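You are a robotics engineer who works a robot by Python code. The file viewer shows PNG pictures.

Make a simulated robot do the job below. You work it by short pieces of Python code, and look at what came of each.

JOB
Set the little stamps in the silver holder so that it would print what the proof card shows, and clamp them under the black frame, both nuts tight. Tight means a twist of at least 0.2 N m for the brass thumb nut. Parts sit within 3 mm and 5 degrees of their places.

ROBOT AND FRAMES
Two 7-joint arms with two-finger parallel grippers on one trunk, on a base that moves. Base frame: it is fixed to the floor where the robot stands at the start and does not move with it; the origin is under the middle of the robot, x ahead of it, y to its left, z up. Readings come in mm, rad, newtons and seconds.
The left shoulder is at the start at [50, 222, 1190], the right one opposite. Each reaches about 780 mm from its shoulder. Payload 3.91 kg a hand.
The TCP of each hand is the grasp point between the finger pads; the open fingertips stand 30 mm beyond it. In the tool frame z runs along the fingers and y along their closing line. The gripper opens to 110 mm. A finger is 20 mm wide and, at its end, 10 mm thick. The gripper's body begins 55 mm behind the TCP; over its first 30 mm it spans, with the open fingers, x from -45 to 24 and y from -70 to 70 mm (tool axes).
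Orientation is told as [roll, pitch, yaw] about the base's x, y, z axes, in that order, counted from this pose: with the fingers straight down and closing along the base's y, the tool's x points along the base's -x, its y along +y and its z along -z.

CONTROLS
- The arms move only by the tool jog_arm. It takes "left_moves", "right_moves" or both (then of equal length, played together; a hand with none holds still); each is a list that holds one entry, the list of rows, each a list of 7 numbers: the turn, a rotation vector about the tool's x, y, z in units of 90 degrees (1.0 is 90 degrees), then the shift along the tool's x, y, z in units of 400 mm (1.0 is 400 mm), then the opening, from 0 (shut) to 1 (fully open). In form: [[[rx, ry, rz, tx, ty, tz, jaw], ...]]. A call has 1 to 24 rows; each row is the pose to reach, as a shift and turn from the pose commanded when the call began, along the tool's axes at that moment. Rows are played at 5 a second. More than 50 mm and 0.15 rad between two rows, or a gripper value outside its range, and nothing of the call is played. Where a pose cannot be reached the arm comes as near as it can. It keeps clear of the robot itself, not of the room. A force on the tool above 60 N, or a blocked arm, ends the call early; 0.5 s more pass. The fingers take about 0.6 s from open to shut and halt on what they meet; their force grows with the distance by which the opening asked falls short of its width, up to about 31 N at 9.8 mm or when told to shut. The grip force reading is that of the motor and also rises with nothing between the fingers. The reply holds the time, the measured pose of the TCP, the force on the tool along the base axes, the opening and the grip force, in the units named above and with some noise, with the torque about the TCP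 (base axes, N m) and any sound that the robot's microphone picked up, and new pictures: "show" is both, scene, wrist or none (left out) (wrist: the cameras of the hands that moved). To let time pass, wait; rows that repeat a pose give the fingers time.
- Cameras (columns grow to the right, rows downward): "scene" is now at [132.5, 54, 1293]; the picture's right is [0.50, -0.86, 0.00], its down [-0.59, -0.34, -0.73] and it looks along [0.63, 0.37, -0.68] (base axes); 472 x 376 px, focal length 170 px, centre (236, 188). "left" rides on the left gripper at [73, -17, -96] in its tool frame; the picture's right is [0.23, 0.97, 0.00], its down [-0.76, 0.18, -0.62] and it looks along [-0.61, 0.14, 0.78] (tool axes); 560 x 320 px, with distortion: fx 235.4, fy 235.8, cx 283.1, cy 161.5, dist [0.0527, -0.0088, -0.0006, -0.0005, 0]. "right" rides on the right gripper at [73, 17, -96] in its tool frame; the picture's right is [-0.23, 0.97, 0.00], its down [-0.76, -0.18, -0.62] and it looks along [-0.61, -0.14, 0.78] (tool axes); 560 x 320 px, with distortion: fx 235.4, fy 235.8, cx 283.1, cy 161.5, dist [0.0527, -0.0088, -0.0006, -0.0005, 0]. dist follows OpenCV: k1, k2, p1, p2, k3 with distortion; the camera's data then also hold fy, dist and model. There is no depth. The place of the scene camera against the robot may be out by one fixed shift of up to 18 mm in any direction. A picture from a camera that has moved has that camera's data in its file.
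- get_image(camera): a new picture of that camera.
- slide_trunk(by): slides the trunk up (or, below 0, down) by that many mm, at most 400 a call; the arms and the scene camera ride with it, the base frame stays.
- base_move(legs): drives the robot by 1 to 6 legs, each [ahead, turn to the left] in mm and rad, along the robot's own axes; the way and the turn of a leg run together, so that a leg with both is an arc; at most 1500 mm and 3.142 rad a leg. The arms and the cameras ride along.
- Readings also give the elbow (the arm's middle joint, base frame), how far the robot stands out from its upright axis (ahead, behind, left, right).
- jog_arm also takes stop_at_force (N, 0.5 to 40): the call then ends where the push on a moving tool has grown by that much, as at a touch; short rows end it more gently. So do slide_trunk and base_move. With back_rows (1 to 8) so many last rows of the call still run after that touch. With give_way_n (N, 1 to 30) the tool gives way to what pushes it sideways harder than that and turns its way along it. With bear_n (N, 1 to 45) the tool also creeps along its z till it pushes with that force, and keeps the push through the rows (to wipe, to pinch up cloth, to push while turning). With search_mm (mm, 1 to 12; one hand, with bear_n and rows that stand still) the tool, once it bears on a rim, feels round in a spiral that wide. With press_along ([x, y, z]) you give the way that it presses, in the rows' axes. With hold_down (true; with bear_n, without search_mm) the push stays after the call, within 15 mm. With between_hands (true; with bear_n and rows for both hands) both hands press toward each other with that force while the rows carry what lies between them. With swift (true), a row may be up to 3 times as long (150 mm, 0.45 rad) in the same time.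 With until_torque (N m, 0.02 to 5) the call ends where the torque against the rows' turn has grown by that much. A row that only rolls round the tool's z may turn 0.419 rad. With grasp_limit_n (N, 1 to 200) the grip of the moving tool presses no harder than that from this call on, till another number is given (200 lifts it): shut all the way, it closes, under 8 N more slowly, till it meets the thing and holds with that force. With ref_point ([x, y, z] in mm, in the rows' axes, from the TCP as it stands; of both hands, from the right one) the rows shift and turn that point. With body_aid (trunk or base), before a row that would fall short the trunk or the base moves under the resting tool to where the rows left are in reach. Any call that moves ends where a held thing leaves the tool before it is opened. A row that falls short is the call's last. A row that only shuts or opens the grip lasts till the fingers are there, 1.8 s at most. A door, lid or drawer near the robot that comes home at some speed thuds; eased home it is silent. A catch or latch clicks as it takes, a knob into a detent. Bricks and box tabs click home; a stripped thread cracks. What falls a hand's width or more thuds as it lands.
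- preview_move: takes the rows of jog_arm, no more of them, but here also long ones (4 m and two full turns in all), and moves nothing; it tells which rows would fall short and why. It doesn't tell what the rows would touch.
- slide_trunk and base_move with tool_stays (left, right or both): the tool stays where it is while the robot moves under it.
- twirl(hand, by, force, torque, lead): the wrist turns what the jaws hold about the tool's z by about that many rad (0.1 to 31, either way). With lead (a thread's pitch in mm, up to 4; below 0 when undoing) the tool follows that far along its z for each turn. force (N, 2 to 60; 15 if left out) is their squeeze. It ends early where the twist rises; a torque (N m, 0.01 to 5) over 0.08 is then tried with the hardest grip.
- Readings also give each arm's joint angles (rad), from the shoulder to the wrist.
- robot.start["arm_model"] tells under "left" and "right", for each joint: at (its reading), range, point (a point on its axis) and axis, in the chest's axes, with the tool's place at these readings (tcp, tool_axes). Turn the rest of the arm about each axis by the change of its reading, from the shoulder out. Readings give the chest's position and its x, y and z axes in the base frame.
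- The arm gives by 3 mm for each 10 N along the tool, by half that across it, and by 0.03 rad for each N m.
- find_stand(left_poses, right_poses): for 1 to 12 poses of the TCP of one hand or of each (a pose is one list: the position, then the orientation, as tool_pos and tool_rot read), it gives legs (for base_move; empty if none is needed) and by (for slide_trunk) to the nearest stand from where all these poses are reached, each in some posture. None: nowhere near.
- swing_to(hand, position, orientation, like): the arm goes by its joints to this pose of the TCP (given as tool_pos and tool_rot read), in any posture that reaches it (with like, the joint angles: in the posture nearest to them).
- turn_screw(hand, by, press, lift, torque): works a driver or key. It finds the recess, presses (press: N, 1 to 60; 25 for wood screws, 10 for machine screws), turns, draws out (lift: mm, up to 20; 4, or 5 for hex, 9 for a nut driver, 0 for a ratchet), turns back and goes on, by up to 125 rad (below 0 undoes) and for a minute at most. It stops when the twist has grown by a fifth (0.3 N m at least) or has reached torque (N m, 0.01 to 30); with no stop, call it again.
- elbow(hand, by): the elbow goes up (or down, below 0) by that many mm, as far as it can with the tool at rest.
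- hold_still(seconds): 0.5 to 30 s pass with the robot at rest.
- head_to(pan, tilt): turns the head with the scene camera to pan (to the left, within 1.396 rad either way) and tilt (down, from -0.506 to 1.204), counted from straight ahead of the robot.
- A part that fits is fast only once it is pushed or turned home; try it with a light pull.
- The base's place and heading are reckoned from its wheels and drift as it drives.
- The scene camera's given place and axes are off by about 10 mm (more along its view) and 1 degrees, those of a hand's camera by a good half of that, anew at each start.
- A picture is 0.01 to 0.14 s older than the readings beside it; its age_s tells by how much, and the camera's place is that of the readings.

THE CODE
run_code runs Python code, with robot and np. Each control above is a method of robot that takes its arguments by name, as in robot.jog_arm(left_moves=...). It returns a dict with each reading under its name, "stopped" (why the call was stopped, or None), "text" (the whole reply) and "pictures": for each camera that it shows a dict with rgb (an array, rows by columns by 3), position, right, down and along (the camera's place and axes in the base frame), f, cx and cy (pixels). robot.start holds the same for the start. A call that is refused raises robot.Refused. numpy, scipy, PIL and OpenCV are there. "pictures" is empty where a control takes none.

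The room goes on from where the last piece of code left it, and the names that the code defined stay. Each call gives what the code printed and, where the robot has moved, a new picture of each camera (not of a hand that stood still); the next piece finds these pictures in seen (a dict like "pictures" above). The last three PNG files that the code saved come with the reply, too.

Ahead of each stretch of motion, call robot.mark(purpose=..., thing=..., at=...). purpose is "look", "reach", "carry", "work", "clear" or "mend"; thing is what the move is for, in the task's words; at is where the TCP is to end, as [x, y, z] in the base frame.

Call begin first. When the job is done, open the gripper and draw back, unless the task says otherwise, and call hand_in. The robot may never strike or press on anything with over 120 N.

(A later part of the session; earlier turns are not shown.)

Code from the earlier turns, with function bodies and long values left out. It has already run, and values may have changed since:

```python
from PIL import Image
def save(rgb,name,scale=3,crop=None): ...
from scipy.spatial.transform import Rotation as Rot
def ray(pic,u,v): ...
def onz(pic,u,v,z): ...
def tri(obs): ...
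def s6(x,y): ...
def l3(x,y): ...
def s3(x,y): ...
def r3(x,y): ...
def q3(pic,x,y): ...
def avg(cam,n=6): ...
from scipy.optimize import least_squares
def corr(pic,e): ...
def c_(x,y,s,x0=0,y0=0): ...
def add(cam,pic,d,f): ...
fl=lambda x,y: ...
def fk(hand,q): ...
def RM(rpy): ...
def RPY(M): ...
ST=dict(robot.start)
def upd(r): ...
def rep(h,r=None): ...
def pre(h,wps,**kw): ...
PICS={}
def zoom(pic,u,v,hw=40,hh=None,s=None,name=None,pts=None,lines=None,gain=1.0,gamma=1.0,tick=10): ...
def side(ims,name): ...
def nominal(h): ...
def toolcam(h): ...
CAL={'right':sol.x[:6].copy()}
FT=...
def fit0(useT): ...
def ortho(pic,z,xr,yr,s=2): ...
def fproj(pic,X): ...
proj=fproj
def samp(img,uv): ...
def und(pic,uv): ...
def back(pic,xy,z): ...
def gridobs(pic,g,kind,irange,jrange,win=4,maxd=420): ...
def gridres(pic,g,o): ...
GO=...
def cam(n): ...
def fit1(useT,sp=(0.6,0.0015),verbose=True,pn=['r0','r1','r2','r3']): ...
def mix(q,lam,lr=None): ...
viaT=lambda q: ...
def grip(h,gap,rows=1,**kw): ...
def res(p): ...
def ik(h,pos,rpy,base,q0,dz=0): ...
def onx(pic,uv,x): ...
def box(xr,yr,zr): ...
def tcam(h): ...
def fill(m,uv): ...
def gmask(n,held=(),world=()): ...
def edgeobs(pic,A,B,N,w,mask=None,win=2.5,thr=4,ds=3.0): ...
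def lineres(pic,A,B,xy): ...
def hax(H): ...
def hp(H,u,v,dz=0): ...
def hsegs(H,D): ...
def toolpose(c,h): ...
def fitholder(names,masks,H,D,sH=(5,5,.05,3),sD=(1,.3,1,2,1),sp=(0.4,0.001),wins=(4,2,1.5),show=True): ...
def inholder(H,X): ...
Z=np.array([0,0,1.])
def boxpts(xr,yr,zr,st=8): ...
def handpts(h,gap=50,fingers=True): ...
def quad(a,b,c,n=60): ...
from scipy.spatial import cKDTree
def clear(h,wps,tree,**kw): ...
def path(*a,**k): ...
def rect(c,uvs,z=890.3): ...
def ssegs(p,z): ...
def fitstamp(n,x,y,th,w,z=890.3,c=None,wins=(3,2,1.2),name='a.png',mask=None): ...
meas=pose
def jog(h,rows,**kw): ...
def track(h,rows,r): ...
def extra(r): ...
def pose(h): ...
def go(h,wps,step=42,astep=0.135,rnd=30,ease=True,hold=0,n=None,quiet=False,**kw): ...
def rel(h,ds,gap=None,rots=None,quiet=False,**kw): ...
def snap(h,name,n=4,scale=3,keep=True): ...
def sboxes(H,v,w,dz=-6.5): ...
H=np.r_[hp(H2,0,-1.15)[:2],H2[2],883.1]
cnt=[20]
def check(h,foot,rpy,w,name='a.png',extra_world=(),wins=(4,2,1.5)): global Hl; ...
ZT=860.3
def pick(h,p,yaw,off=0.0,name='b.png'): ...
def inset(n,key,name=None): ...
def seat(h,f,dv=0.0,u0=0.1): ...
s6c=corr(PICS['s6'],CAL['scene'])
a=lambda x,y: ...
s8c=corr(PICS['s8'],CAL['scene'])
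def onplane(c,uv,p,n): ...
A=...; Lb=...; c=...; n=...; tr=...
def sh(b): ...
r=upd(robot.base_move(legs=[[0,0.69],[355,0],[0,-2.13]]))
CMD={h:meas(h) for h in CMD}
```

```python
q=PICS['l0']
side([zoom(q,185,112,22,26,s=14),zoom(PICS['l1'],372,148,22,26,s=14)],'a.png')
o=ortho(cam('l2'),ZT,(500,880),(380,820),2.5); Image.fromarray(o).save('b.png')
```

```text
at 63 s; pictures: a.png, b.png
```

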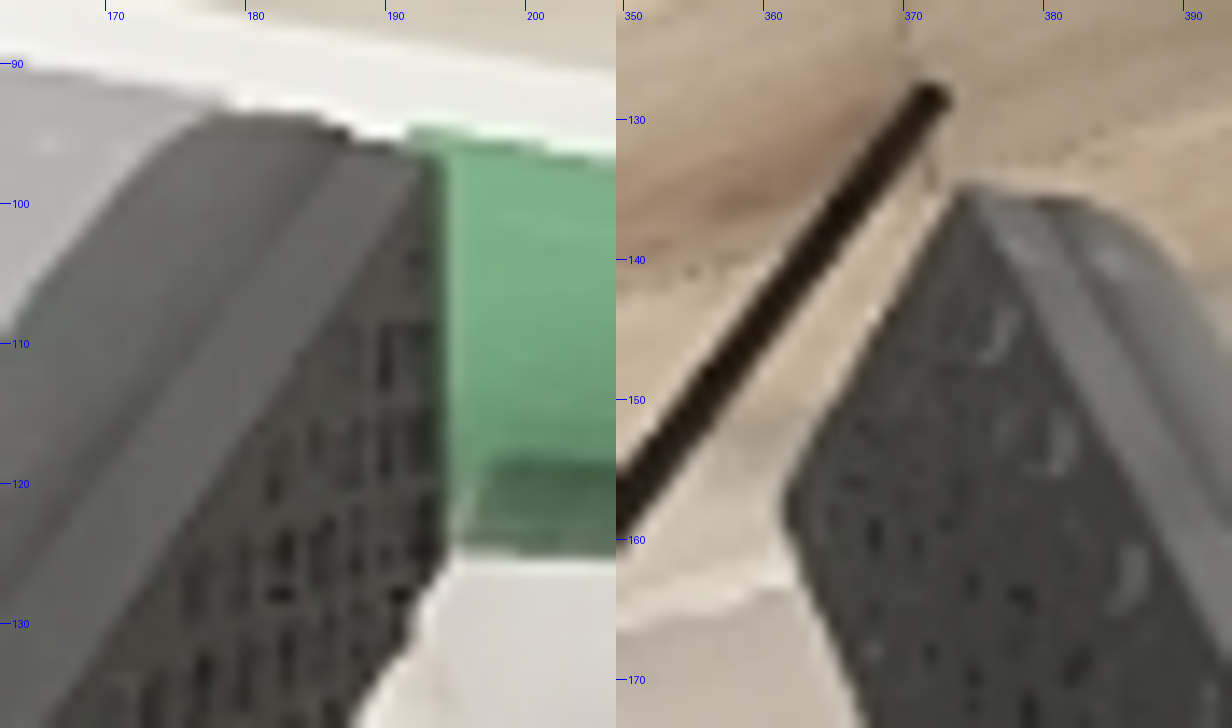

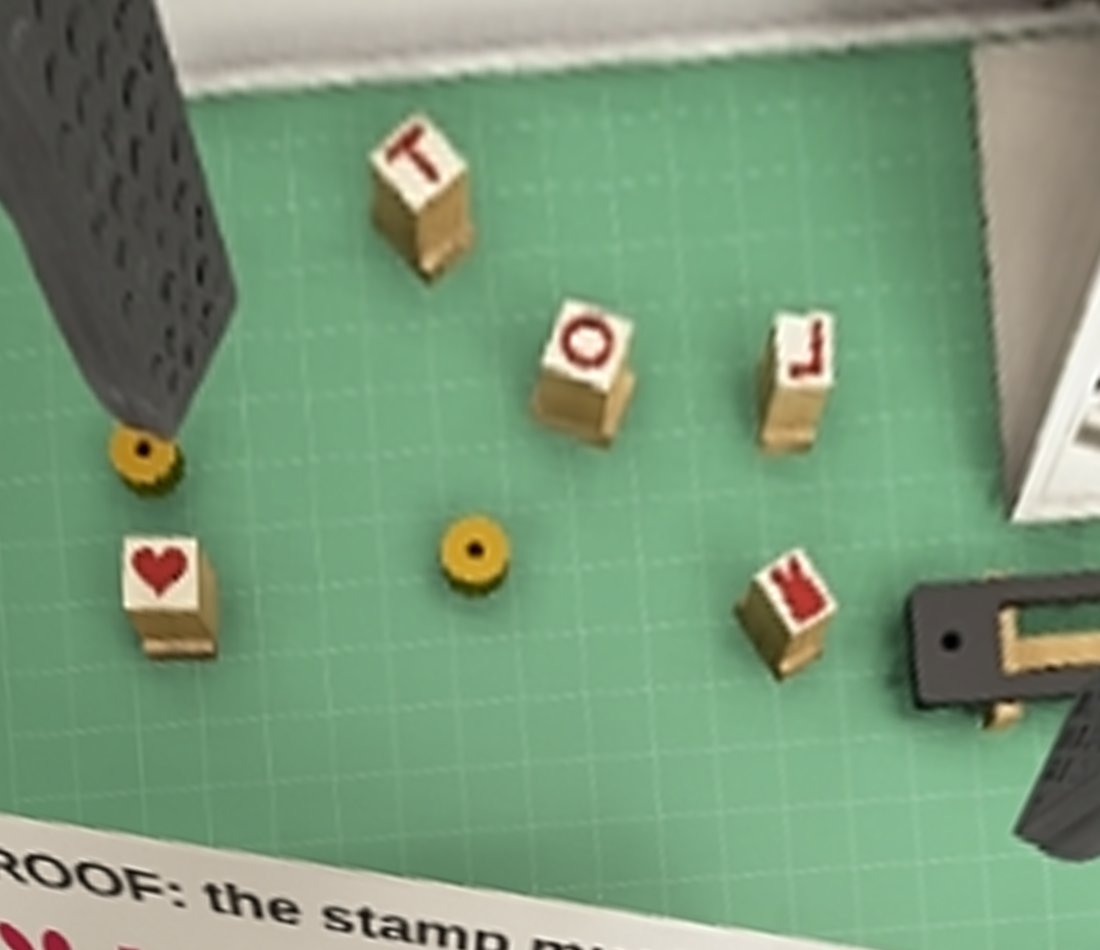

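```python
FT['left']=[((1,-1,110.2),c_(441,153,14,163,86)),((-1,-1,110.2),c_(452,560,14,163,86)),((1,1,110.2),c_(962-616,183,14,350,122)),((-1,1,110.2),c_(777-616,500,14,350,122))]
def fres(h,e,f=(9.58,1.05,29.96)):
    tc=corr(toolcam(h),e); return np.concatenate([(proj(tc,[sx*f[0],sy*(g/2+f[1]),f[2]])[0]-uv)/0.4 for (sx,sy,g),uv in FT[h]])
s=least_squares(lambda e:np.r_[fres('left',e),e[:3]/5,e[3:]/0.007],np.zeros(6),x_scale='jac'); print(s.x,s.fun.round(1))
gB=np.array([880-603/2.5,820-572/2.5,0.065,25.2,ZT])
GO['l2']=gridobs(cam('l2'),gB,'green',range(-4,8),range(-6,9),win=5,maxd=560); print(len(GO['l2']))
CAL['left']=s.x.copy()
c=cam('l2'); STP={}
for k,uv,th,w in [('Ld',(887,458),0,20),('O',(780,473),1.2,26),('T',(685,419),0.65,24),('rab',(920,560),0.53,18.5),('heart',(546,620),0,27)]:
    X=onz(c,*fl(*uv),ZT+30); STP[k]=fitstamp('l2',X[0],X[1],th,w,name=None,wins=(2,1.5,1))
def calib(h,pn,STP,g,vis,sp=(0.4,0.001),redo=True):
    keys=list(STP); B={n:viaT(PICS[n]) for n in pn}; k0=11+6*len(pn)
    p=np.r_[CAL[h],g,np.zeros(6*len(pn)),np.concatenate([STP[k] for k in keys])]
    cams=lambda p:{n:corr(corr(B[n],p[11+6*i:17+6*i]),p[:6]) for i,n in enumerate(pn)}
    MKs={n:gmask(n) for n in pn}
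    for win in (5,2.5,1.5):
        C=cams(p); SO=[]; Sx=dict(zip(keys,p[k0:].reshape(-1,5)))
        for n in pn:
            if win<5 or n not in GO: GO[n]=gridobs(C[n],p[6:11],'green',range(-10,9),range(-16,9),win=min(win,4),maxd=560).reshape(-1,4)
            for k in vis.get(n,[]):
                d=np.linalg.norm(C[n]['position']-[*Sx[k][:2],ZT])
                for j,(A,Bb,N) in enumerate(ssegs(Sx[k],p[10]+30)):
                    o=edgeobs(C[n],A,Bb,N,np.array([.3,.2,.5]),MKs[n],min(win,max(1.2,600/d)),thr=3,ds=3)
                    if len(o): SO.append((n,k,j,und(C[n],o)))
        def res(p):
            C=cams(p); Sx={k:ssegs(x,p[10]+30) for k,x in zip(keys,p[k0:].reshape(-1,5))}; d=p[11:k0].reshape(-1,6)
            return np.concatenate([fres(h,p[:6])]+[gridres(C[n],p[6:11],GO[n])/0.2 for n in pn]+[lineres(C[n],*Sx[k][j][:2],xy)/0.5 for n,k,j,xy in SO]+[p[:3]/5,p[3:6]/0.008,d[:,:3].ravel()/sp[0],d[:,3:].ravel()/sp[1],[(p[10]-ZT)/1.5]])
        s=least_squares(res,p,x_scale='jac',loss='soft_l1',max_nfev=30); p=s.x
    print('cal',p[:6].round(4).tolist(),'grid',p[6:11].round(4).tolist(),'cost',s.cost.round(1),len(s.fun),{n:len(GO[n]) for n in pn}); print('fingers',fres(h,p[:6]).round(1)); print(p[11:k0].reshape(-1,6))
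    S=dict(zip(keys,p[k0:].reshape(-1,5)))
    for k in S: print(k,S[k])
    return p[:6].copy(),p[6:11].copy(),S,cams(p)
VIS={'l2':list(STP)}
CAL['left'],gB,STP,C=calib('left',['l2'],STP,gB,VIS)
c=cam('l2'); print('poster',onz(c,*fl(1020,509),ZT),onz(c,*fl(926,348),ZT),'egg',onz(c,*fl(1310,843),906.5),'H',onz(c,*fl(1490,745),906.5),'old',hp(H,0,66.2),hp(H,0,-52.3))
s10=corr(PICS['s10'],CAL['scene']); print('card top',tri([(c,*fl(1187,758)),(s10,*a(662,816))]),tri([(c,*fl(293,811)),(s10,*a(250,758))]),onz(s10,*a(656,1004),ZT),onz(s10,*a(266,930),ZT))
```

```text
[-1.552 -0.178 -5.106 -0.001 -0.     0.001] [ 0.5  0.5 -0.7 -0.5 -0.3 -0.5  0.4  0.6 -0.3 -0.  -1.  -0.2 -0.1  0.1]
79
stamp [708.157 507.925   0.015  20.489  26.895] [5, 5, 5, 5] rms 0.37
stamp [711.011 587.375   1.187  26.554  26.772] [5, 5, 7, 7] rms 0.43
stamp [778.059 649.967   0.718  25.416  27.487] [6, 6, 6, 6] rms 0.43
stamp [620.458 510.659   0.575  19.908  27.333] [5, 5, 8, 8] rms 0.34
stamp [627.231 744.344  -0.007  27.208  26.178] [9, 9, 7, 7] rms 0.25
cal [-1.222, -1.3606, -5.261, -0.0091, -0.0023, -0.0003] grid [1321.9258, 638.7422, 0.0746, 25.3461, 860.3] cost 21.3 173 {'l2': 94}
fingers [ 0.4  0.6 -0.6 -0.7 -0.2 -0.3  0.4  0.4]
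[[-0.  0. -0. -0. -0. -0.]]
Ld [711.873 506.24    0.016  20.664  27.716]
O [714.525 586.116   1.198  26.78   26.97 ]
T [782.047 649.017   0.722  25.672  27.845]
rab [623.26  509.178   0.57   20.079  27.72 ]
heart [629.555 743.469  -0.004  27.221  26.314]
poster [669.459 415.334 860.3  ] [855.559 431.186 860.3  ] egg [428.796 378.467 906.5  ] H [452.517 262.157 906.5  ] old [424.904 365.066 883.1  ] [445.351 248.344 883.1  ]
card top (array([ 455.1,  466.2, 1004.1]), [1.4, 1.4]) (array([ 503.2,  789.3, 1006.3]), [0.2, 0.2]) [393.958 474.808 860.3  ] [442.158 805.767 860.3  ]
at 63 s; pictures: none, as the robot has not moved
```

```python
CAL['left']=np.array([-1.4,-0.8,-5.2,-0.005,-0.001,0])
best=[]
for dx in np.arange(0,25,3):
    g=np.array([640+dx,588.5,0.07,25.3,ZT]); o=gridobs(cam('l2'),g,'green',range(-4,8),range(-6,9),win=2.5,maxd=560); best.append((int((o[:,2]==0).sum()),dx))
print(best); gB=np.array([640+max(best)[1],588.5,0.07,25.3,ZT]); GO.pop('l2')
CAL['left'],gB,STP,C=calib('left',['l2'],STP,gB,VIS)
c=cam('l2'); ibl=onz(c,*fl(1020,509),ZT); d=onz(c,*fl(926,348),ZT)-ibl; d/=np.linalg.norm(d); print(ibl,d)
leanB=d*150+Z*266; ibr=ibl+np.cross(d,Z)*425
cardR=np.array([455,466,1004.]); cardB=np.array([392,477,ZT]); cardL=np.array([441,803,ZT])
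wall0=ibl+d*196
def mkobs():
    global OBS
    OBS=cKDTree(np.concatenate([quad(ibl,ibr,ibl+leanB,120),quad(cardB,cardL,cardR,90),quad(wall0,wall0-np.cross(d,Z)*500,wall0+Z*450,120)]))
mkobs()
wp=[([640,545,1050],[0,0.1,0.75],70),([708,540,955],[0,0.35,1.585],46),([708,515,903],None,None)]
print(clear('left',wp,OBS)); pre('left',wp)
go('left',wp[:1]); snap('left','l3');
```

```text
[(0, np.int64(0)), (0, np.int64(3)), (48, np.int64(6)), (82, np.int64(9)), (2, np.int64(12)), (0, np.int64(15)), (0, np.int64(18)), (0, np.int64(21)), (0, np.int64(24))]
cal [-1.3837, -1.7729, -5.2867, -0.0118, -0.0014, -0.0003] grid [651.0019, 588.663, 0.0749, 25.3549, 860.3] cost 36.0 280 {'l2': 201}
fingers [ 0.4  0.6 -0.6 -0.7 -0.2 -0.3  0.3  0.3]
[[-0.  0. -0. -0. -0. -0.]]
Ld [713.187 506.21    0.016  20.697  27.823]
O [715.806 586.216   1.199  26.879  27.021]
T [783.594 649.28    0.722  25.754  27.954]
rab [624.285 509.167   0.57   20.114  27.771]
heart [630.464 743.707  -0.003  27.251  26.387]
[670.718 415.215 860.3  ] [0.996 0.084 0.   ]
[142, 128, 116, 106, 99, 97, 100, 108, 120, 112, 103, 96, 90, 83, 75, 63, 43, 32]
18 left hand would fall short: row 18 (row 18: joint 1, 2 at its end (1 is at the shoulder); short by 20.0 mm and 0.0 rad; another posture of the arm reaches the last pose; with body_aid the robot looks for a place from which the rows are in reach)
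t 65.5 left pos [639.3, 545.0, 1048.6] rot [0.003, 0.1, 0.751] F [-0.5, 0.0, 0.7] T [-0.02, 0.03, 0.0] gap 69.0 grip 0.1 q [-0.749, 2.318, 0.377, 1.728, -0.939, 1.038, -1.581] elbow [478.5, 741.4, 1375.2] stop None
at 66 s; pictures: scene, left, l3.png
```

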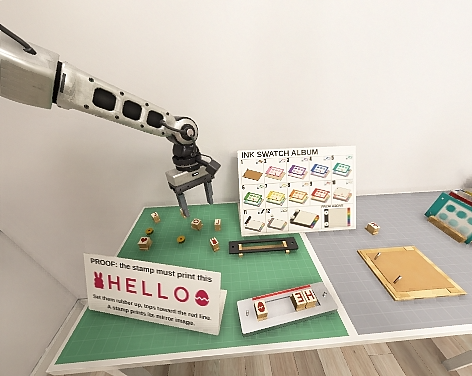

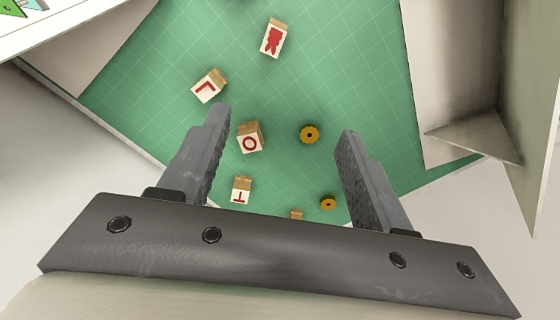

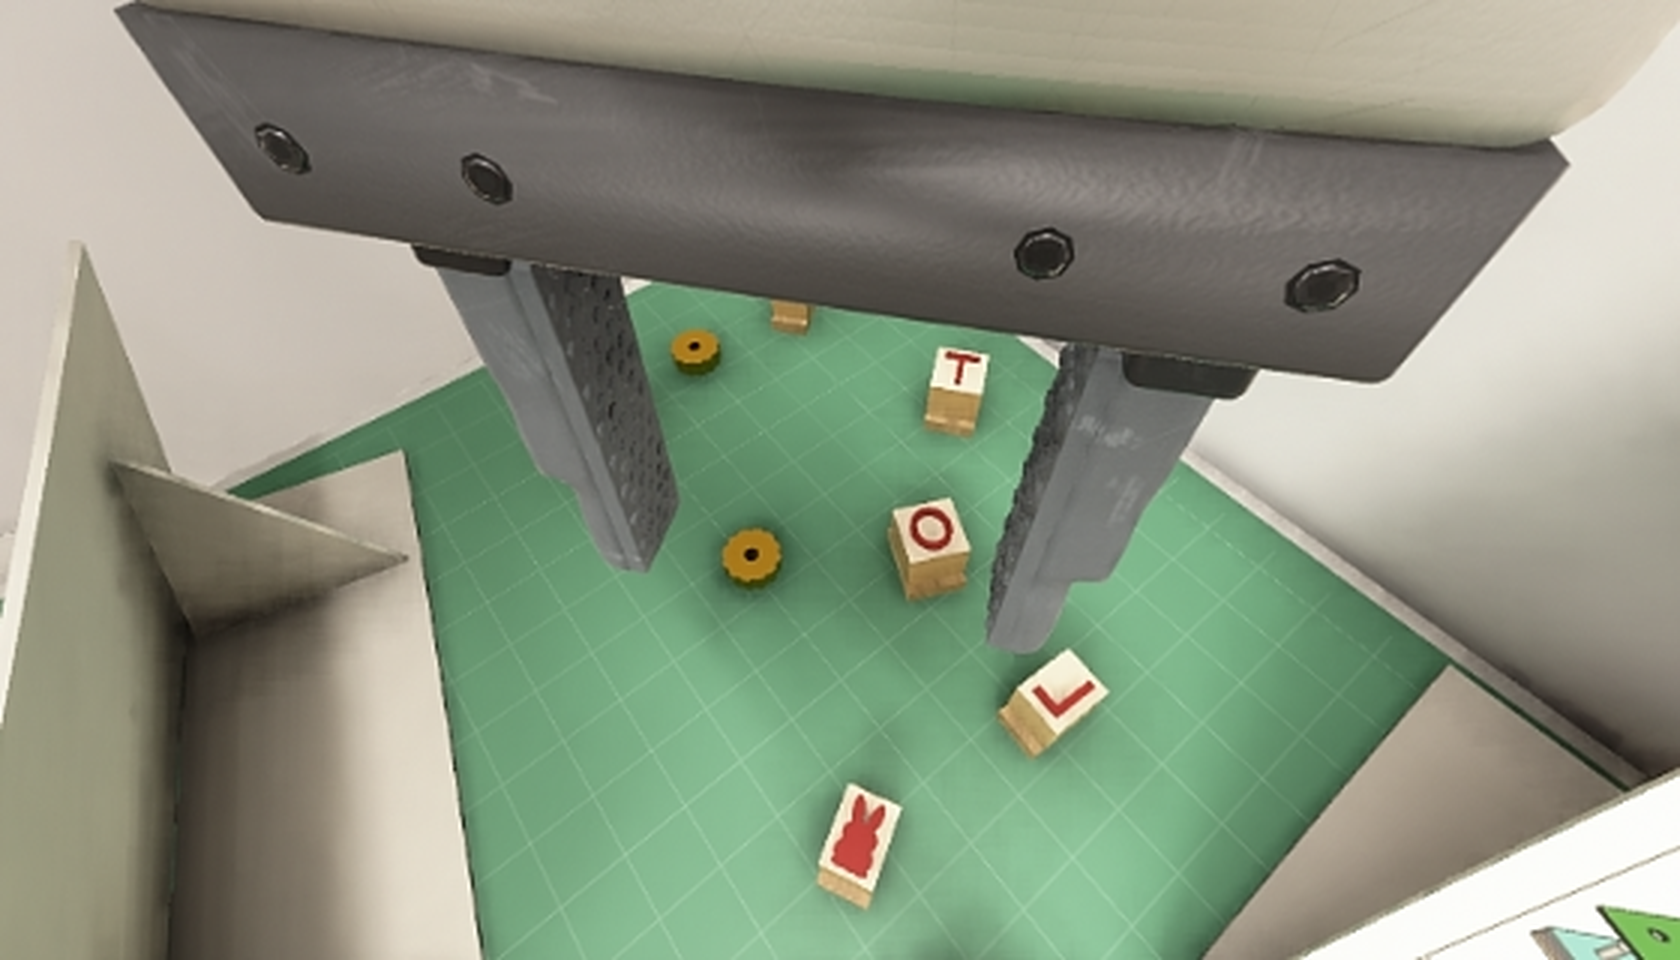

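```python
VIS['l3']=['Ld','O','T','rab']
side([zoom(PICS['l3'],220,115,22,26,s=14),zoom(PICS['l3'],345,143,22,26,s=14)],'a.png')
CAL['left'],gB,STP,C=calib('left',['l2','l3'],STP,gB,VIS)
BB=(107.7,430.7,-0.4354); DZ=46.8; qn=np.array(ST['left_joint angles'])
Rb=Rot.from_euler('z',BB[2]).as_matrix(); Ob=np.array([BB[0],BB[1],1190+DZ])
def wfk(q):
    p,M,pts=fk('left',q); return Rb@p+Ob,Rb@M,pts@Rb.T+Ob
print(wfk(qn)[0],ST['left_tool_pos'])
def swingtest(q1,q0=qn):
    ps=[];cl=[]
    for t in np.linspace(0,1,25):
        p,M,pts=wfk(q0+(q1-q0)*t); ps.append(p); hpnt=handpts('left',69)[::3]@M.T+p
        cl.append(min(OBS.query(hpnt)[0].min(),hpnt[:,2].min()-893))
    ps=np.array(ps); dd=ps[-1]-ps[0]; tt=np.clip((ps-ps[0])@dd/max(dd@dd,1),0,1)
    return int(min(cl)),int(np.linalg.norm(ps-ps[0]-tt[:,None]*dd,axis=1).max()),int(min(ps[0,2],ps[-1,2])-ps[:,2].min()),ps[[6,12,18]].round().tolist()
for pos,rpy in [([708,540,960],[0,0.35,1.585]),([690,550,1010],[0,0.25,1.3]),([640,545,1080],[0,0.1,1.0])]:
  for s3_ in (-1.8,1.8):
    for j1 in (1.5,2.0):
        q,e,el=ik('left',pos,rpy,BB,np.array([j1,0.8,s3_,1.4,-1.5,1.3,-0.7]),DZ)
        if e<0.5: print(pos,q.round(2),el,swingtest(q))
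```

```text
cal [-1.5291, -2.0742, -5.2627, -0.0137, -0.0003, -0.0014] grid [651.6021, 588.9014, 0.0762, 25.3478, 860.8711] cost 68.2 569 {'l2': 201, 'l3': 208}
fingers [ 0.3  0.4 -0.8 -1.  -0.2 -0.   0.2  0.5]
[[ 0.12   0.253 -0.088  0.    -0.     0.   ]
 [ 0.056 -0.334  0.125 -0.     0.    -0.   ]]
Ld [713.933 506.679   0.021  20.398  26.307]
O [716.229 586.651   1.209  26.254  26.376]
T [784.183 649.431   0.731  25.295  27.402]
rab [624.831 509.573   0.567  19.256  26.354]
heart [630.795 743.852  -0.001  27.237  26.403]
[ 639.743  544.159 1049.432] [639.3, 545.0, 1048.6]
[708, 540, 960] [ 1.43  1.11 -1.7   1.42 -1.31  1.08 -0.91] [ 491.  781. 1213.] (14, 205, 19, [[674.0, 707.0, 1073.0], [662.0, 743.0, 1005.0], [674.0, 651.0, 945.0]])
[708, 540, 960] [ 1.56  1.09 -1.89  1.42 -1.23  1.02 -0.93] [ 494.  778. 1229.] (8, 206, 24, [[672.0, 713.0, 1071.0], [657.0, 740.0, 995.0], [669.0, 639.0, 938.0]])
[708, 540, 960] [ 1.94  0.03  2.52  1.42  1.21  1.   -2.3 ] [ 512.  512. 1330.] (-54, 741, 78, [[568.0, 558.0, 1506.0], [235.0, 948.0, 1514.0], [339.0, 1017.0, 994.0]])
[708, 540, 960] [ 1.94  0.03  2.52  1.42  1.21  1.   -2.3 ] [ 512.  512. 1330.] (-54, 741, 78, [[568.0, 558.0, 1506.0], [235.0, 948.0, 1514.0], [339.0, 1017.0, 994.0]])
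[690, 550, 1010] [ 1.56  1.13 -1.69  1.49 -1.34  1.32 -1.09] [ 489.  786. 1232.] (52, 197, 31, [[665.0, 706.0, 1082.0], [648.0, 736.0, 1023.0], [658.0, 646.0, 979.0]])
[690, 550, 1010] [ 1.7   1.11 -1.89  1.49 -1.27  1.25 -1.11] [ 490.  783. 1250.] (45, 198, 38, [[663.0, 712.0, 1080.0], [644.0, 733.0, 1014.0], [655.0, 634.0, 972.0]])
[690, 550, 1010] [ 2.1  -0.    2.52  1.49  0.96  1.03 -2.42] [ 492.  509. 1372.] (-15, 731, 86, [[563.0, 562.0, 1508.0], [229.0, 937.0, 1507.0], [340.0, 995.0, 1015.0]])
[690, 550, 1010] [ 2.1  -0.    2.52  1.49  0.96  1.03 -2.42] [ 492.  509. 1372.] (-15, 731, 86, [[563.0, 562.0, 1508.0], [229.0, 937.0, 1507.0], [340.0, 995.0, 1015.0]])
[640, 545, 1080] [ 1.73  1.16 -1.67  1.74 -1.41  1.57 -1.13] [ 481.  795. 1257.] (80, 176, 20, [[647.0, 695.0, 1091.0], [621.0, 710.0, 1050.0], [622.0, 622.0, 1031.0]])
[640, 545, 1080] [ 1.91  1.15 -1.89  1.74 -1.35  1.49 -1.14] [ 479.  794. 1277.] (76, 179, 26, [[646.0, 702.0, 1089.0], [619.0, 706.0, 1041.0], [620.0, 608.0, 1026.0]])
[640, 545, 1080] [ 2.27 -0.29  2.39  1.74 -2.21 -1.1   0.45] [ 426.  449. 1412.] (20, 759, 85, [[654.0, 627.0, 1563.0], [317.0, 1086.0, 1505.0], [475.0, 1008.0, 999.0]])
[640, 545, 1080] [ 2.35 -0.19  2.52  1.74  0.79  1.   -2.6 ] [ 428.  476. 1432.] (0, 691, 67, [[544.0, 565.0, 1509.0], [213.0, 919.0, 1475.0], [352.0, 938.0, 1033.0]])
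at 66 s; pictures: a.png
```

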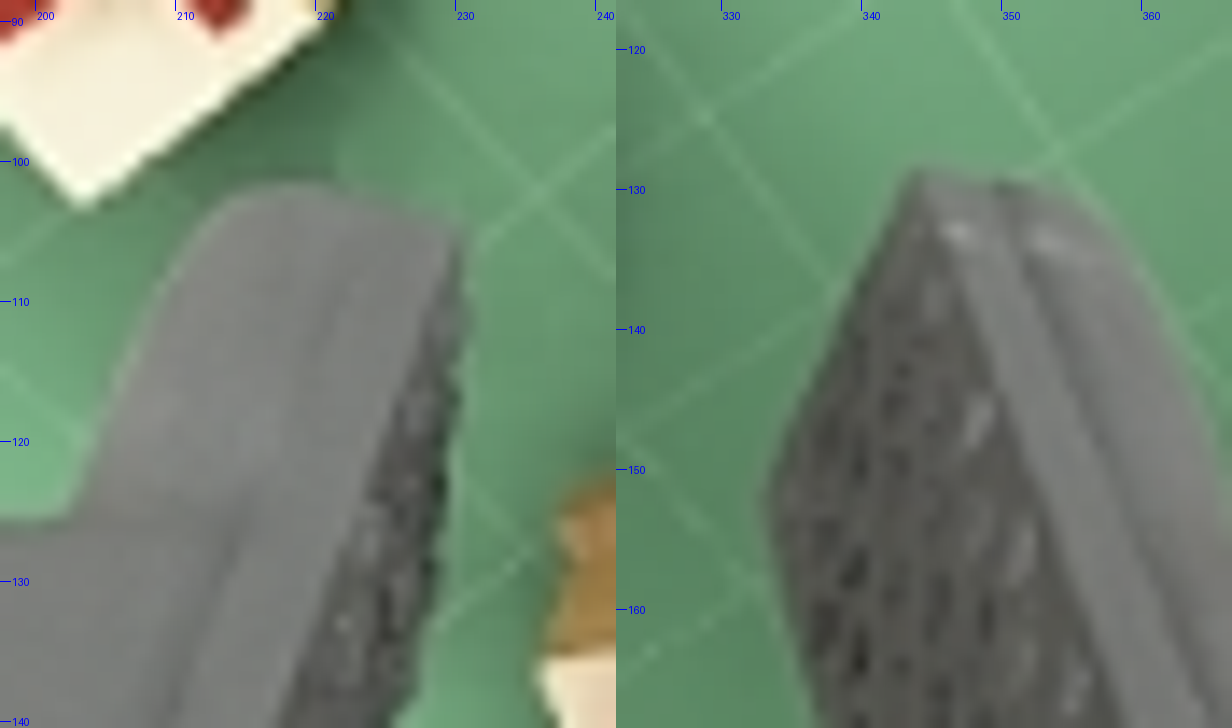

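```python
FT['left']+=[((1,-1,69.0),c_(464,226,14,198,89)),((1,1,69.0),c_(914-616,166,14,323,117)),((-1,1,69.0),c_(757-616,497,14,323,117))]
c=cam('l3'); X=np.array([onz(c,*fl(772,329),ZT),onz(c,*fl(807,333),ZT)]); print(X, 'wall',onz(c,*fl(1190,452),ZT),onz(c,*fl(1640,775),ZT), wall0)
for pos,rpy in [([745,742,1000],[0,0,2.0]),([735,738,1010],[0,0,1.9])]:
    q,e,el=ik('left',pos,rpy,BB,np.array([1.5,1.0,-1.7,1.2,-1.5,1.3,-0.7]),DZ); print(pos,q.round(2),e,el,swingtest(q))
```

```text
[[736.911 755.377 860.3  ]
 [751.836 740.89  860.3  ]] wall [862.737 560.312 860.3  ] [877.289 373.409 860.3  ] [866.025 431.684 860.3  ]
[745, 742, 1000] [ 1.54  1.24 -1.71  1.12 -1.51  1.42 -0.83] 0.0 [ 468.  811. 1231.] (14, 125, 30, [[686.0, 741.0, 1100.0], [667.0, 831.0, 1041.0], [684.0, 798.0, 974.0]])
[735, 738, 1010] [ 1.57  1.28 -1.7   1.2  -1.52  1.45 -0.88] 0.0 [ 460.  820. 1234.] (31, 119, 28, [[683.0, 736.0, 1102.0], [663.0, 824.0, 1049.0], [678.0, 793.0, 986.0]])
at 66 s; pictures: none, as the robot has not moved
```

```python
wall0=np.array([872,432,ZT]); mkobs()
pos,rpy=[722,748,1010],[0,0.15,2.0]
q,e,el=ik('left',pos,rpy,BB,np.array([1.5,1.0,-1.7,1.2,-1.5,1.3,-0.7]),DZ); t=swingtest(q); print(q.round(2),e,el,t)
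assert t[0]>40
robot.mark(purpose="reach",thing="L stamp",at=[753,763,904])
r=upd(robot.swing_to(hand='left',position=pos,orientation=rpy,like=[float(x) for x in q])); CMD['left']=meas('left'); rep('left'); extra(r)
snap('left','l4');
```

```text
[ 1.54  1.4  -1.66  1.29 -1.43  1.35 -0.84] 0.0 [ 432.  845. 1233.] (48, 109, 11, [[683.0, 725.0, 1108.0], [666.0, 818.0, 1070.0], [675.0, 802.0, 1008.0]])
t 70.2 left pos [722.3, 747.0, 1010.7] rot [0.002, 0.154, 1.998] F [-0.3, -0.2, 0.3] T [0.03, 0.0, 0.0] gap 69.0 grip 0.0 q [1.491, 1.4, -1.606, 1.279, -1.433, 1.358, -0.845] elbow [430.9, 844.8, 1231.0] stop None
at 70 s; pictures: scene, left, l4.png
```

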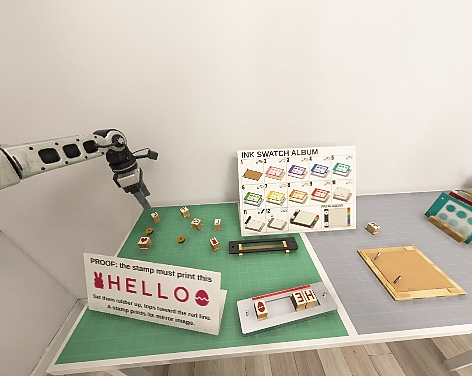

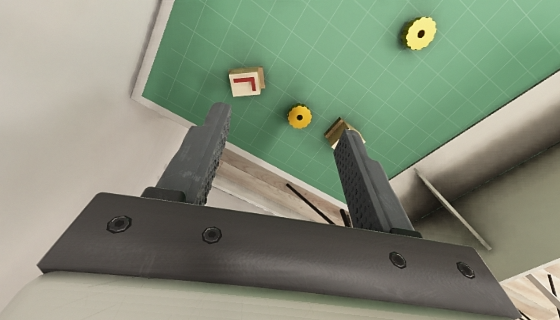

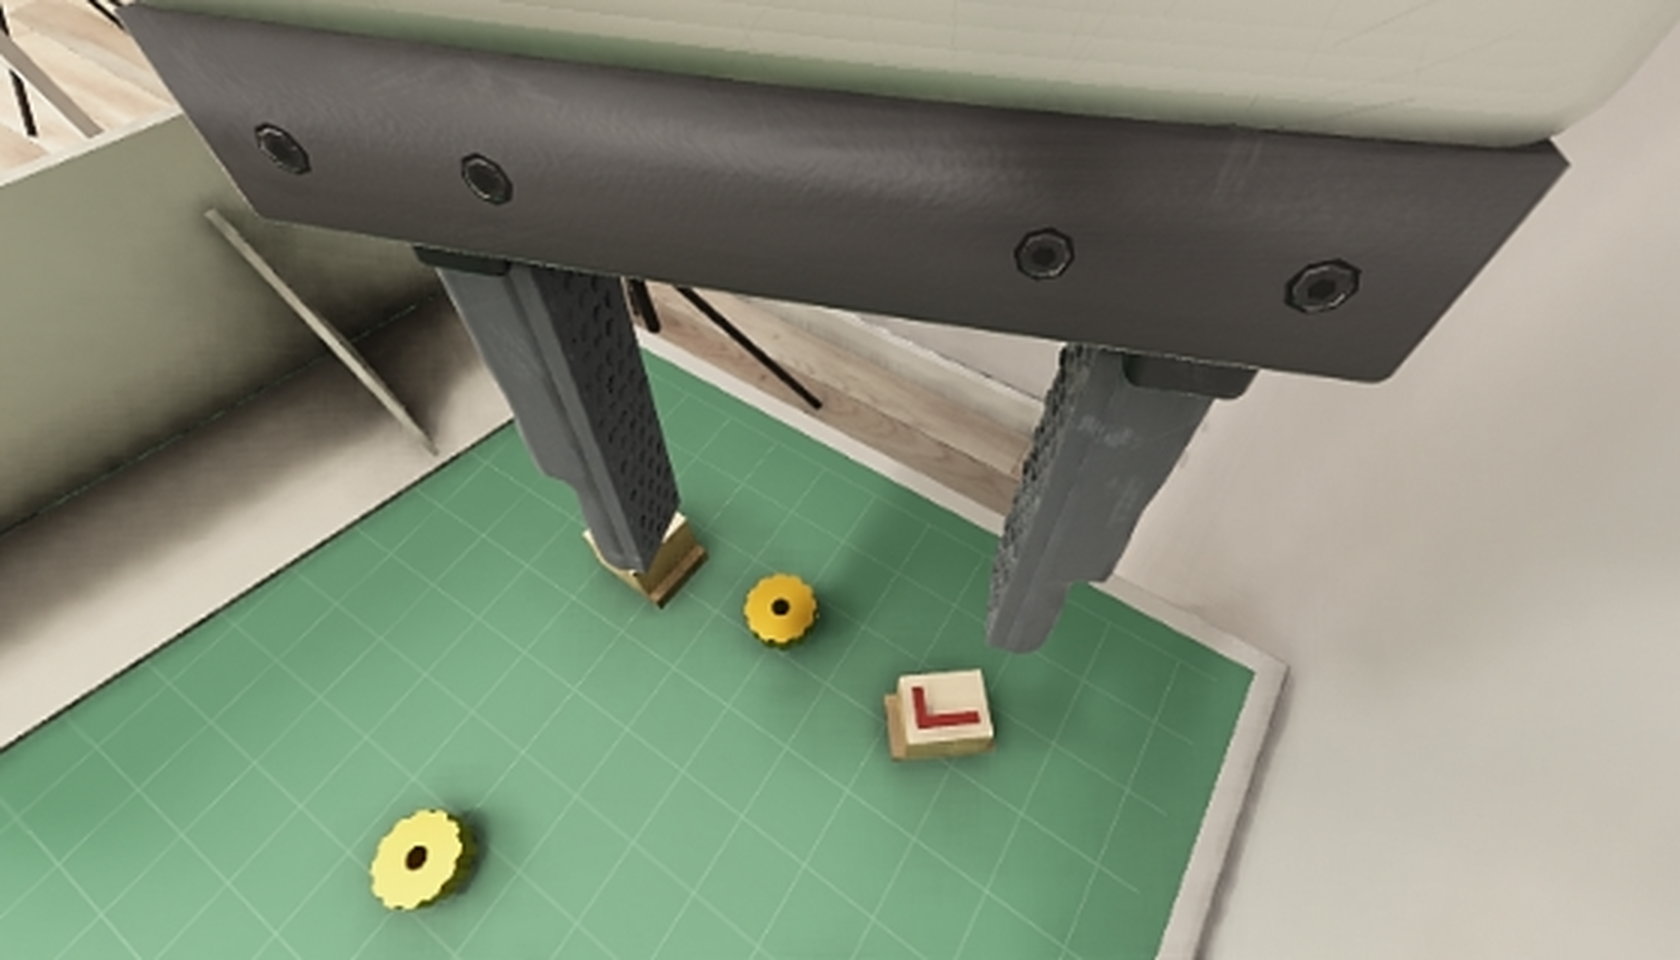

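```python
c=cam('l4'); X=rect(c,[fl(903,742),fl(994,734),fl(981,670),fl(897,676)],ZT+30.5)
STP['La']=fitstamp('l4',*X.mean(0)[:2],np.arctan2(*(X[1]-X[0])[1::-1]),20.3,z=ZT+30.5,name=None); VIS['l4']=['La']
CAL['left'],gB,STP,C=calib('left',['l2','l3','l4'],STP,gB,VIS)
c=cam('l4'); print('wall',onz(c,*fl(1288,667),ZT),onz(c,*fl(1197,955),ZT))
def grasp_pose(p,tilt,off,zt):
    rpy=[0,tilt,p[2]+np.pi/2]; Vs=hax([0,0,p[2]])[1]
    tip=np.array([p[0],p[1],zt+13+6*np.sin(abs(tilt))])+Vs*off
    return tip-30*RM(rpy)[:,2],rpy
tgt,rpy=grasp_pose(STP['La'],0.22,0.8,gB[4]); wp=[(tgt-42*RM(rpy)[:,2],rpy,46),(tgt,None,40)]
print(tgt,clear('left',wp,OBS)); pre('left',wp)
go('left',wp[:1]); snap('left','l5'); VIS['l5']=['La']
side([zoom(PICS['l5'],240,120,22,26,s=14),zoom(PICS['l5'],326,140,22,26,s=14)],'a.png')
```

```text
[756.517 758.348 890.8  ] [27.885 19.384 26.948 19.844] 0.729
stamp [756.819 758.292   0.74   20.293  26.456] [12, 12, 16, 17] rms 0.64
cal [-1.422, -2.1779, -5.3262, -0.0144, -0.0008, -0.0007] grid [652.2102, 589.0007, 0.0749, 25.3962, 860.5113] cost 90.6 744 {'l2': 200, 'l3': 208, 'l4': 136}
fingers [ 0.2  0.7 -0.9 -0.8 -0.4 -0.2  0.1  0.3 -0.2 -0.2 -0.  -0.   0.7 -0.1]
[[ 0.356  0.418 -0.352  0.    -0.     0.   ]
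 [-0.3   -0.111  0.11   0.    -0.     0.   ]
 [ 0.383 -0.037  0.385 -0.001  0.001 -0.   ]]
Ld [714.548 506.537   0.019  20.435  26.366]
O [716.967 586.677   1.208  26.311  26.437]
T [785.184 649.523   0.73   25.349  27.475]
rab [625.263 509.556   0.566  19.291  26.406]
heart [631.572 744.277  -0.003  27.294  26.466]
La [756.185 758.275   0.739  20.309  26.461]
wall [843.495 850.526 860.3  ] [851.436 751.198 860.3  ]
[751.234 763.703 904.098] [40, 26, 15, 8, 6]
5 every row is in reach
t 71.4 left pos [744.5, 771.8, 944.8] rot [-0.005, 0.215, 2.308] F [0.2, 0.2, 0.3] T [0.02, -0.04, 0.02] gap 46.1 grip 0.0 q [1.326, 1.344, -1.641, 1.114, -1.342, 1.096, -0.689] elbow [442.3, 833.4, 1215.9] stop None
at 71 s; pictures: scene, left, l5.png, a.png
```

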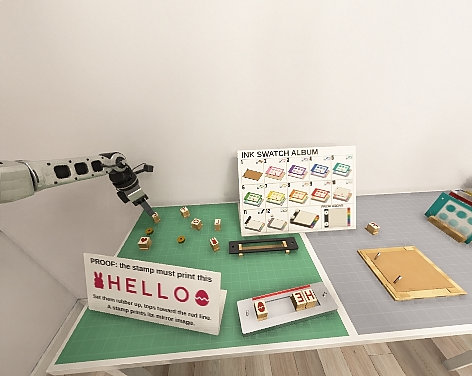

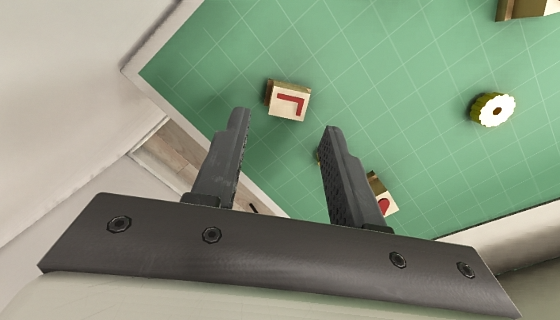

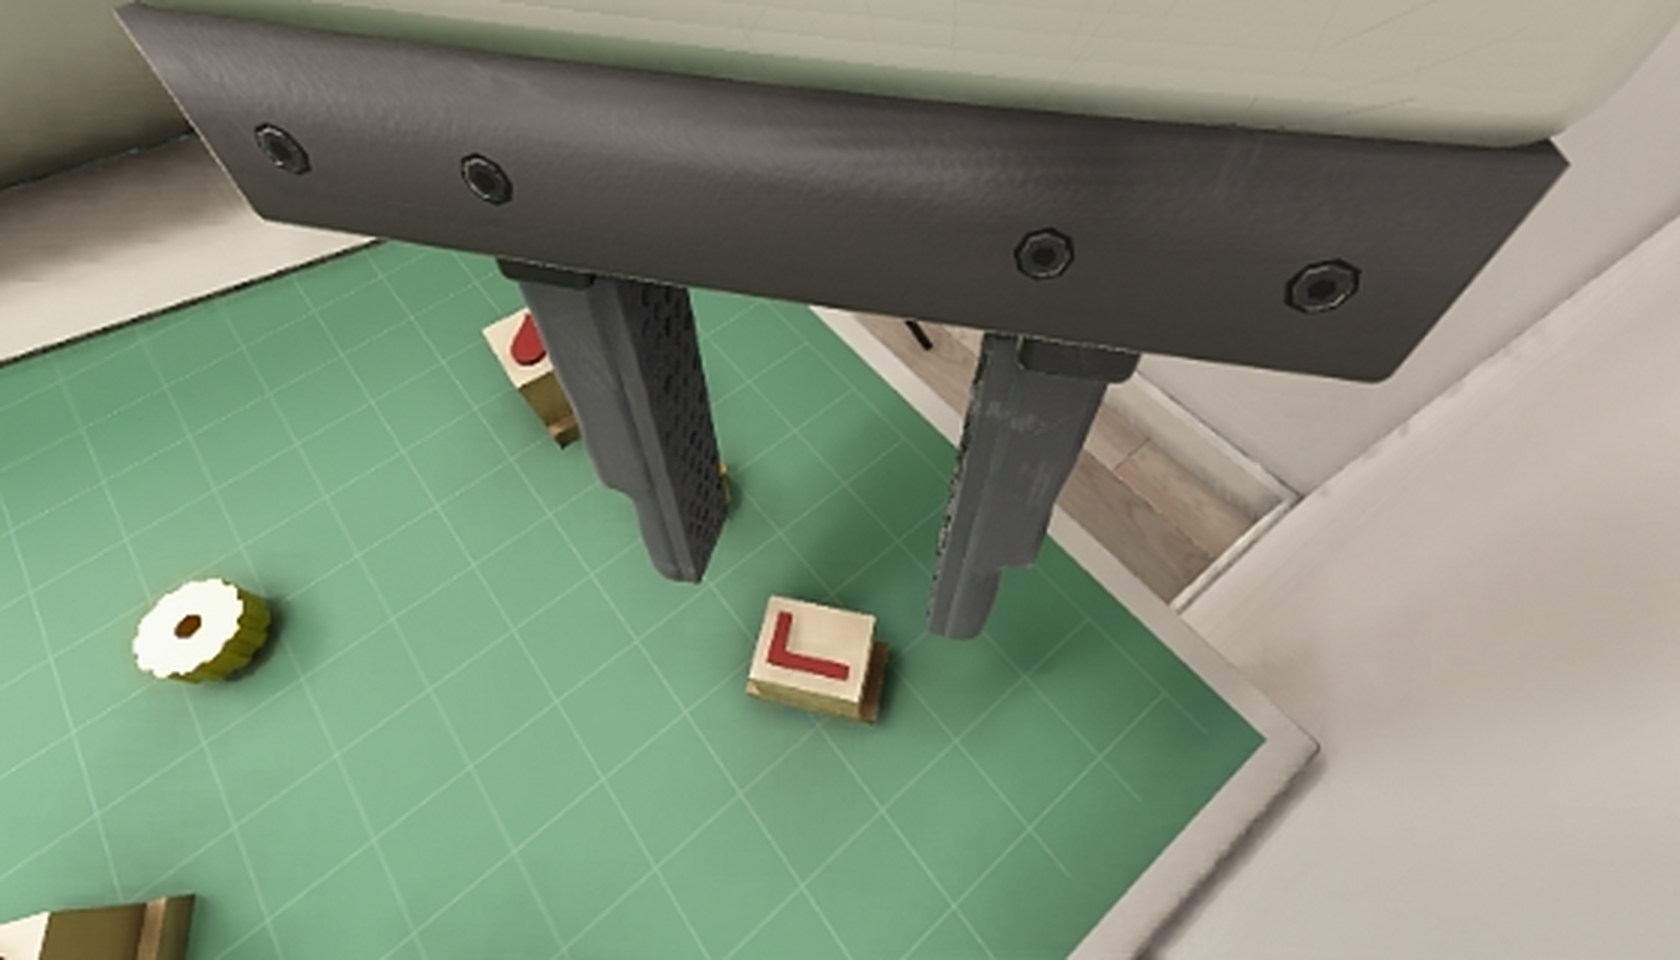

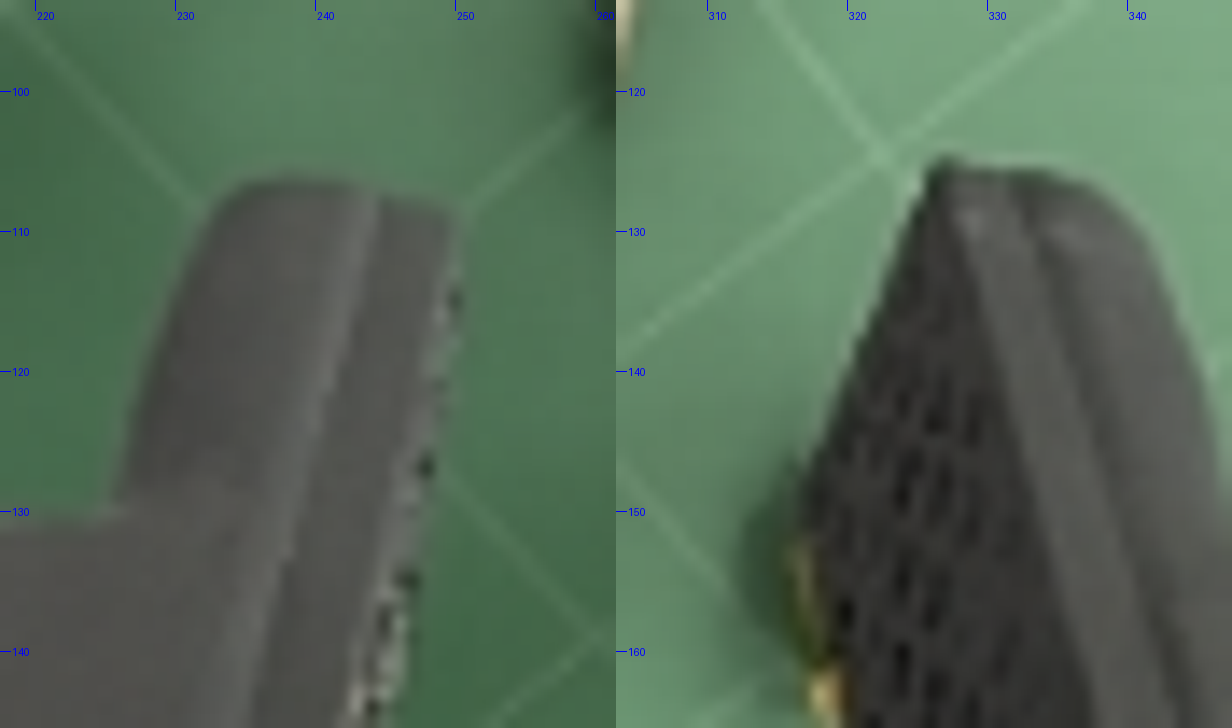

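```python
FT['left']+=[((1,-1,46.1),c_(460,207,14,218,94)),((1,1,46.1),c_(932-616,156,14,304,114)),((-1,1,46.1),c_(802-616,503,14,304,114))]
CAL['left'],gB,STP,C=calib('left',['l2','l3','l4','l5'],STP,gB,VIS); ZT=gB[4]
wall0=np.array([877,432,ZT]); mkobs()
def pick(h,p,tilt,off,name='b.png'):
    tgt,rpy=grasp_pose(p,tilt,off,ZT); wp=[(tgt-20*RM(rpy)[:,2],rpy,40),(tgt,None,None)]
    cl=clear(h,wp,OBS,step=20); print(cl); assert min(cl)>12
    go(h,wp,step=20,rnd=10)
    cnt[0]+=1; n=h[0]+str(cnt[0]); snap(h,n,keep=False); p1=fitstamp(n,*p[:4],z=ZT+30,name=name,wins=(5,3,1.5))
    tp,tM=toolpose(cam(n),h); foot=tM.T@(np.array([p1[0],p1[1],ZT])-tp)
    o=(tp+30*tM[:,2]-[p1[0],p1[1],ZT]); print(n,'foot in hand',foot,'rpy',RPY(tM),'tip offset',(o@hax([0,0,p1[2]])[1]).round(2),'tip height',o[2].round(1))
    return foot,RPY(tM),p1,o@hax([0,0,p1[2]])[1]
foot,rp,p1,o=pick('left',STP['La'],0.3,1.2)
if 0.2<o<3.5 and abs(foot[1])<3:
    rel('left',[Z*0],gap=0); q=snap('left','l6',keep=False); zoom(q,290,135,45,36,s=10,name='a.png',gain=1.3)
```

```text
cal [-1.4768, -2.1461, -5.3618, -0.0144, -0.0003, -0.0017] grid [652.266, 589.2441, 0.076, 25.4266, 860.2671] cost 114.6 918 {'l2': 200, 'l3': 208, 'l4': 136, 'l5': 125}
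fingers [ 0.2  0.3 -0.9 -1.1 -0.5 -0.1 -0.1  0.4 -0.2 -0.4 -0.1  0.   0.6 -0.1
 -0.9  0.9  1.2  0.4  0.1 -1.3]
[[ 0.387  0.357 -0.674  0.    -0.     0.001]
 [-0.291 -0.017  0.115  0.    -0.     0.   ]
 [ 0.088  0.185  0.482 -0.001  0.001 -0.   ]
 [ 0.454 -0.313  0.055  0.     0.    -0.   ]]
Ld [714.78  506.751   0.02   20.461  26.401]
O [717.116 587.      1.209  26.346  26.472]
T [785.357 650.007   0.731  25.382  27.512]
rab [625.375 509.674   0.567  19.315  26.44 ]
heart [631.452 744.69   -0.002  27.327  26.497]
La [756.29  758.925   0.743  20.243  26.389]
[19, 21, 20, 19]
t 72.5 left pos [751.0, 767.9, 902.7] rot [0.002, 0.295, 2.317] F [-0.3, -0.2, 1.2] T [0.03, 0.0, -0.03] gap 40.1 grip 0.0 q [1.199, 1.302, -1.639, 1.042, -1.204, 0.932, -0.791] elbow [448.8, 823.5, 1200.4] stop None
stamp [757.977 758.851   0.742  20.095  26.323] [19, 0, 26, 27] rms 0.34
b.png x0,y0,s 247 94 10
l27 foot in hand [-1.605  1.156 43.75 ] rpy [0.001 0.296 2.318] tip offset 2.48 tip height 13.6
t 73.1 left pos [751.0, 767.8, 902.7] rot [0.002, 0.295, 2.317] F [-0.2, -0.9, 0.3] T [0.02, -0.01, 0.01] gap 24.9 grip 30.4 q [1.199, 1.302, -1.641, 1.044, -1.204, 0.932, -0.791] elbow [448.8, 823.5, 1200.4] stop None
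a.png x0,y0,s 245 99 10
at 73 s; pictures: scene, left, b.png, a.png
```

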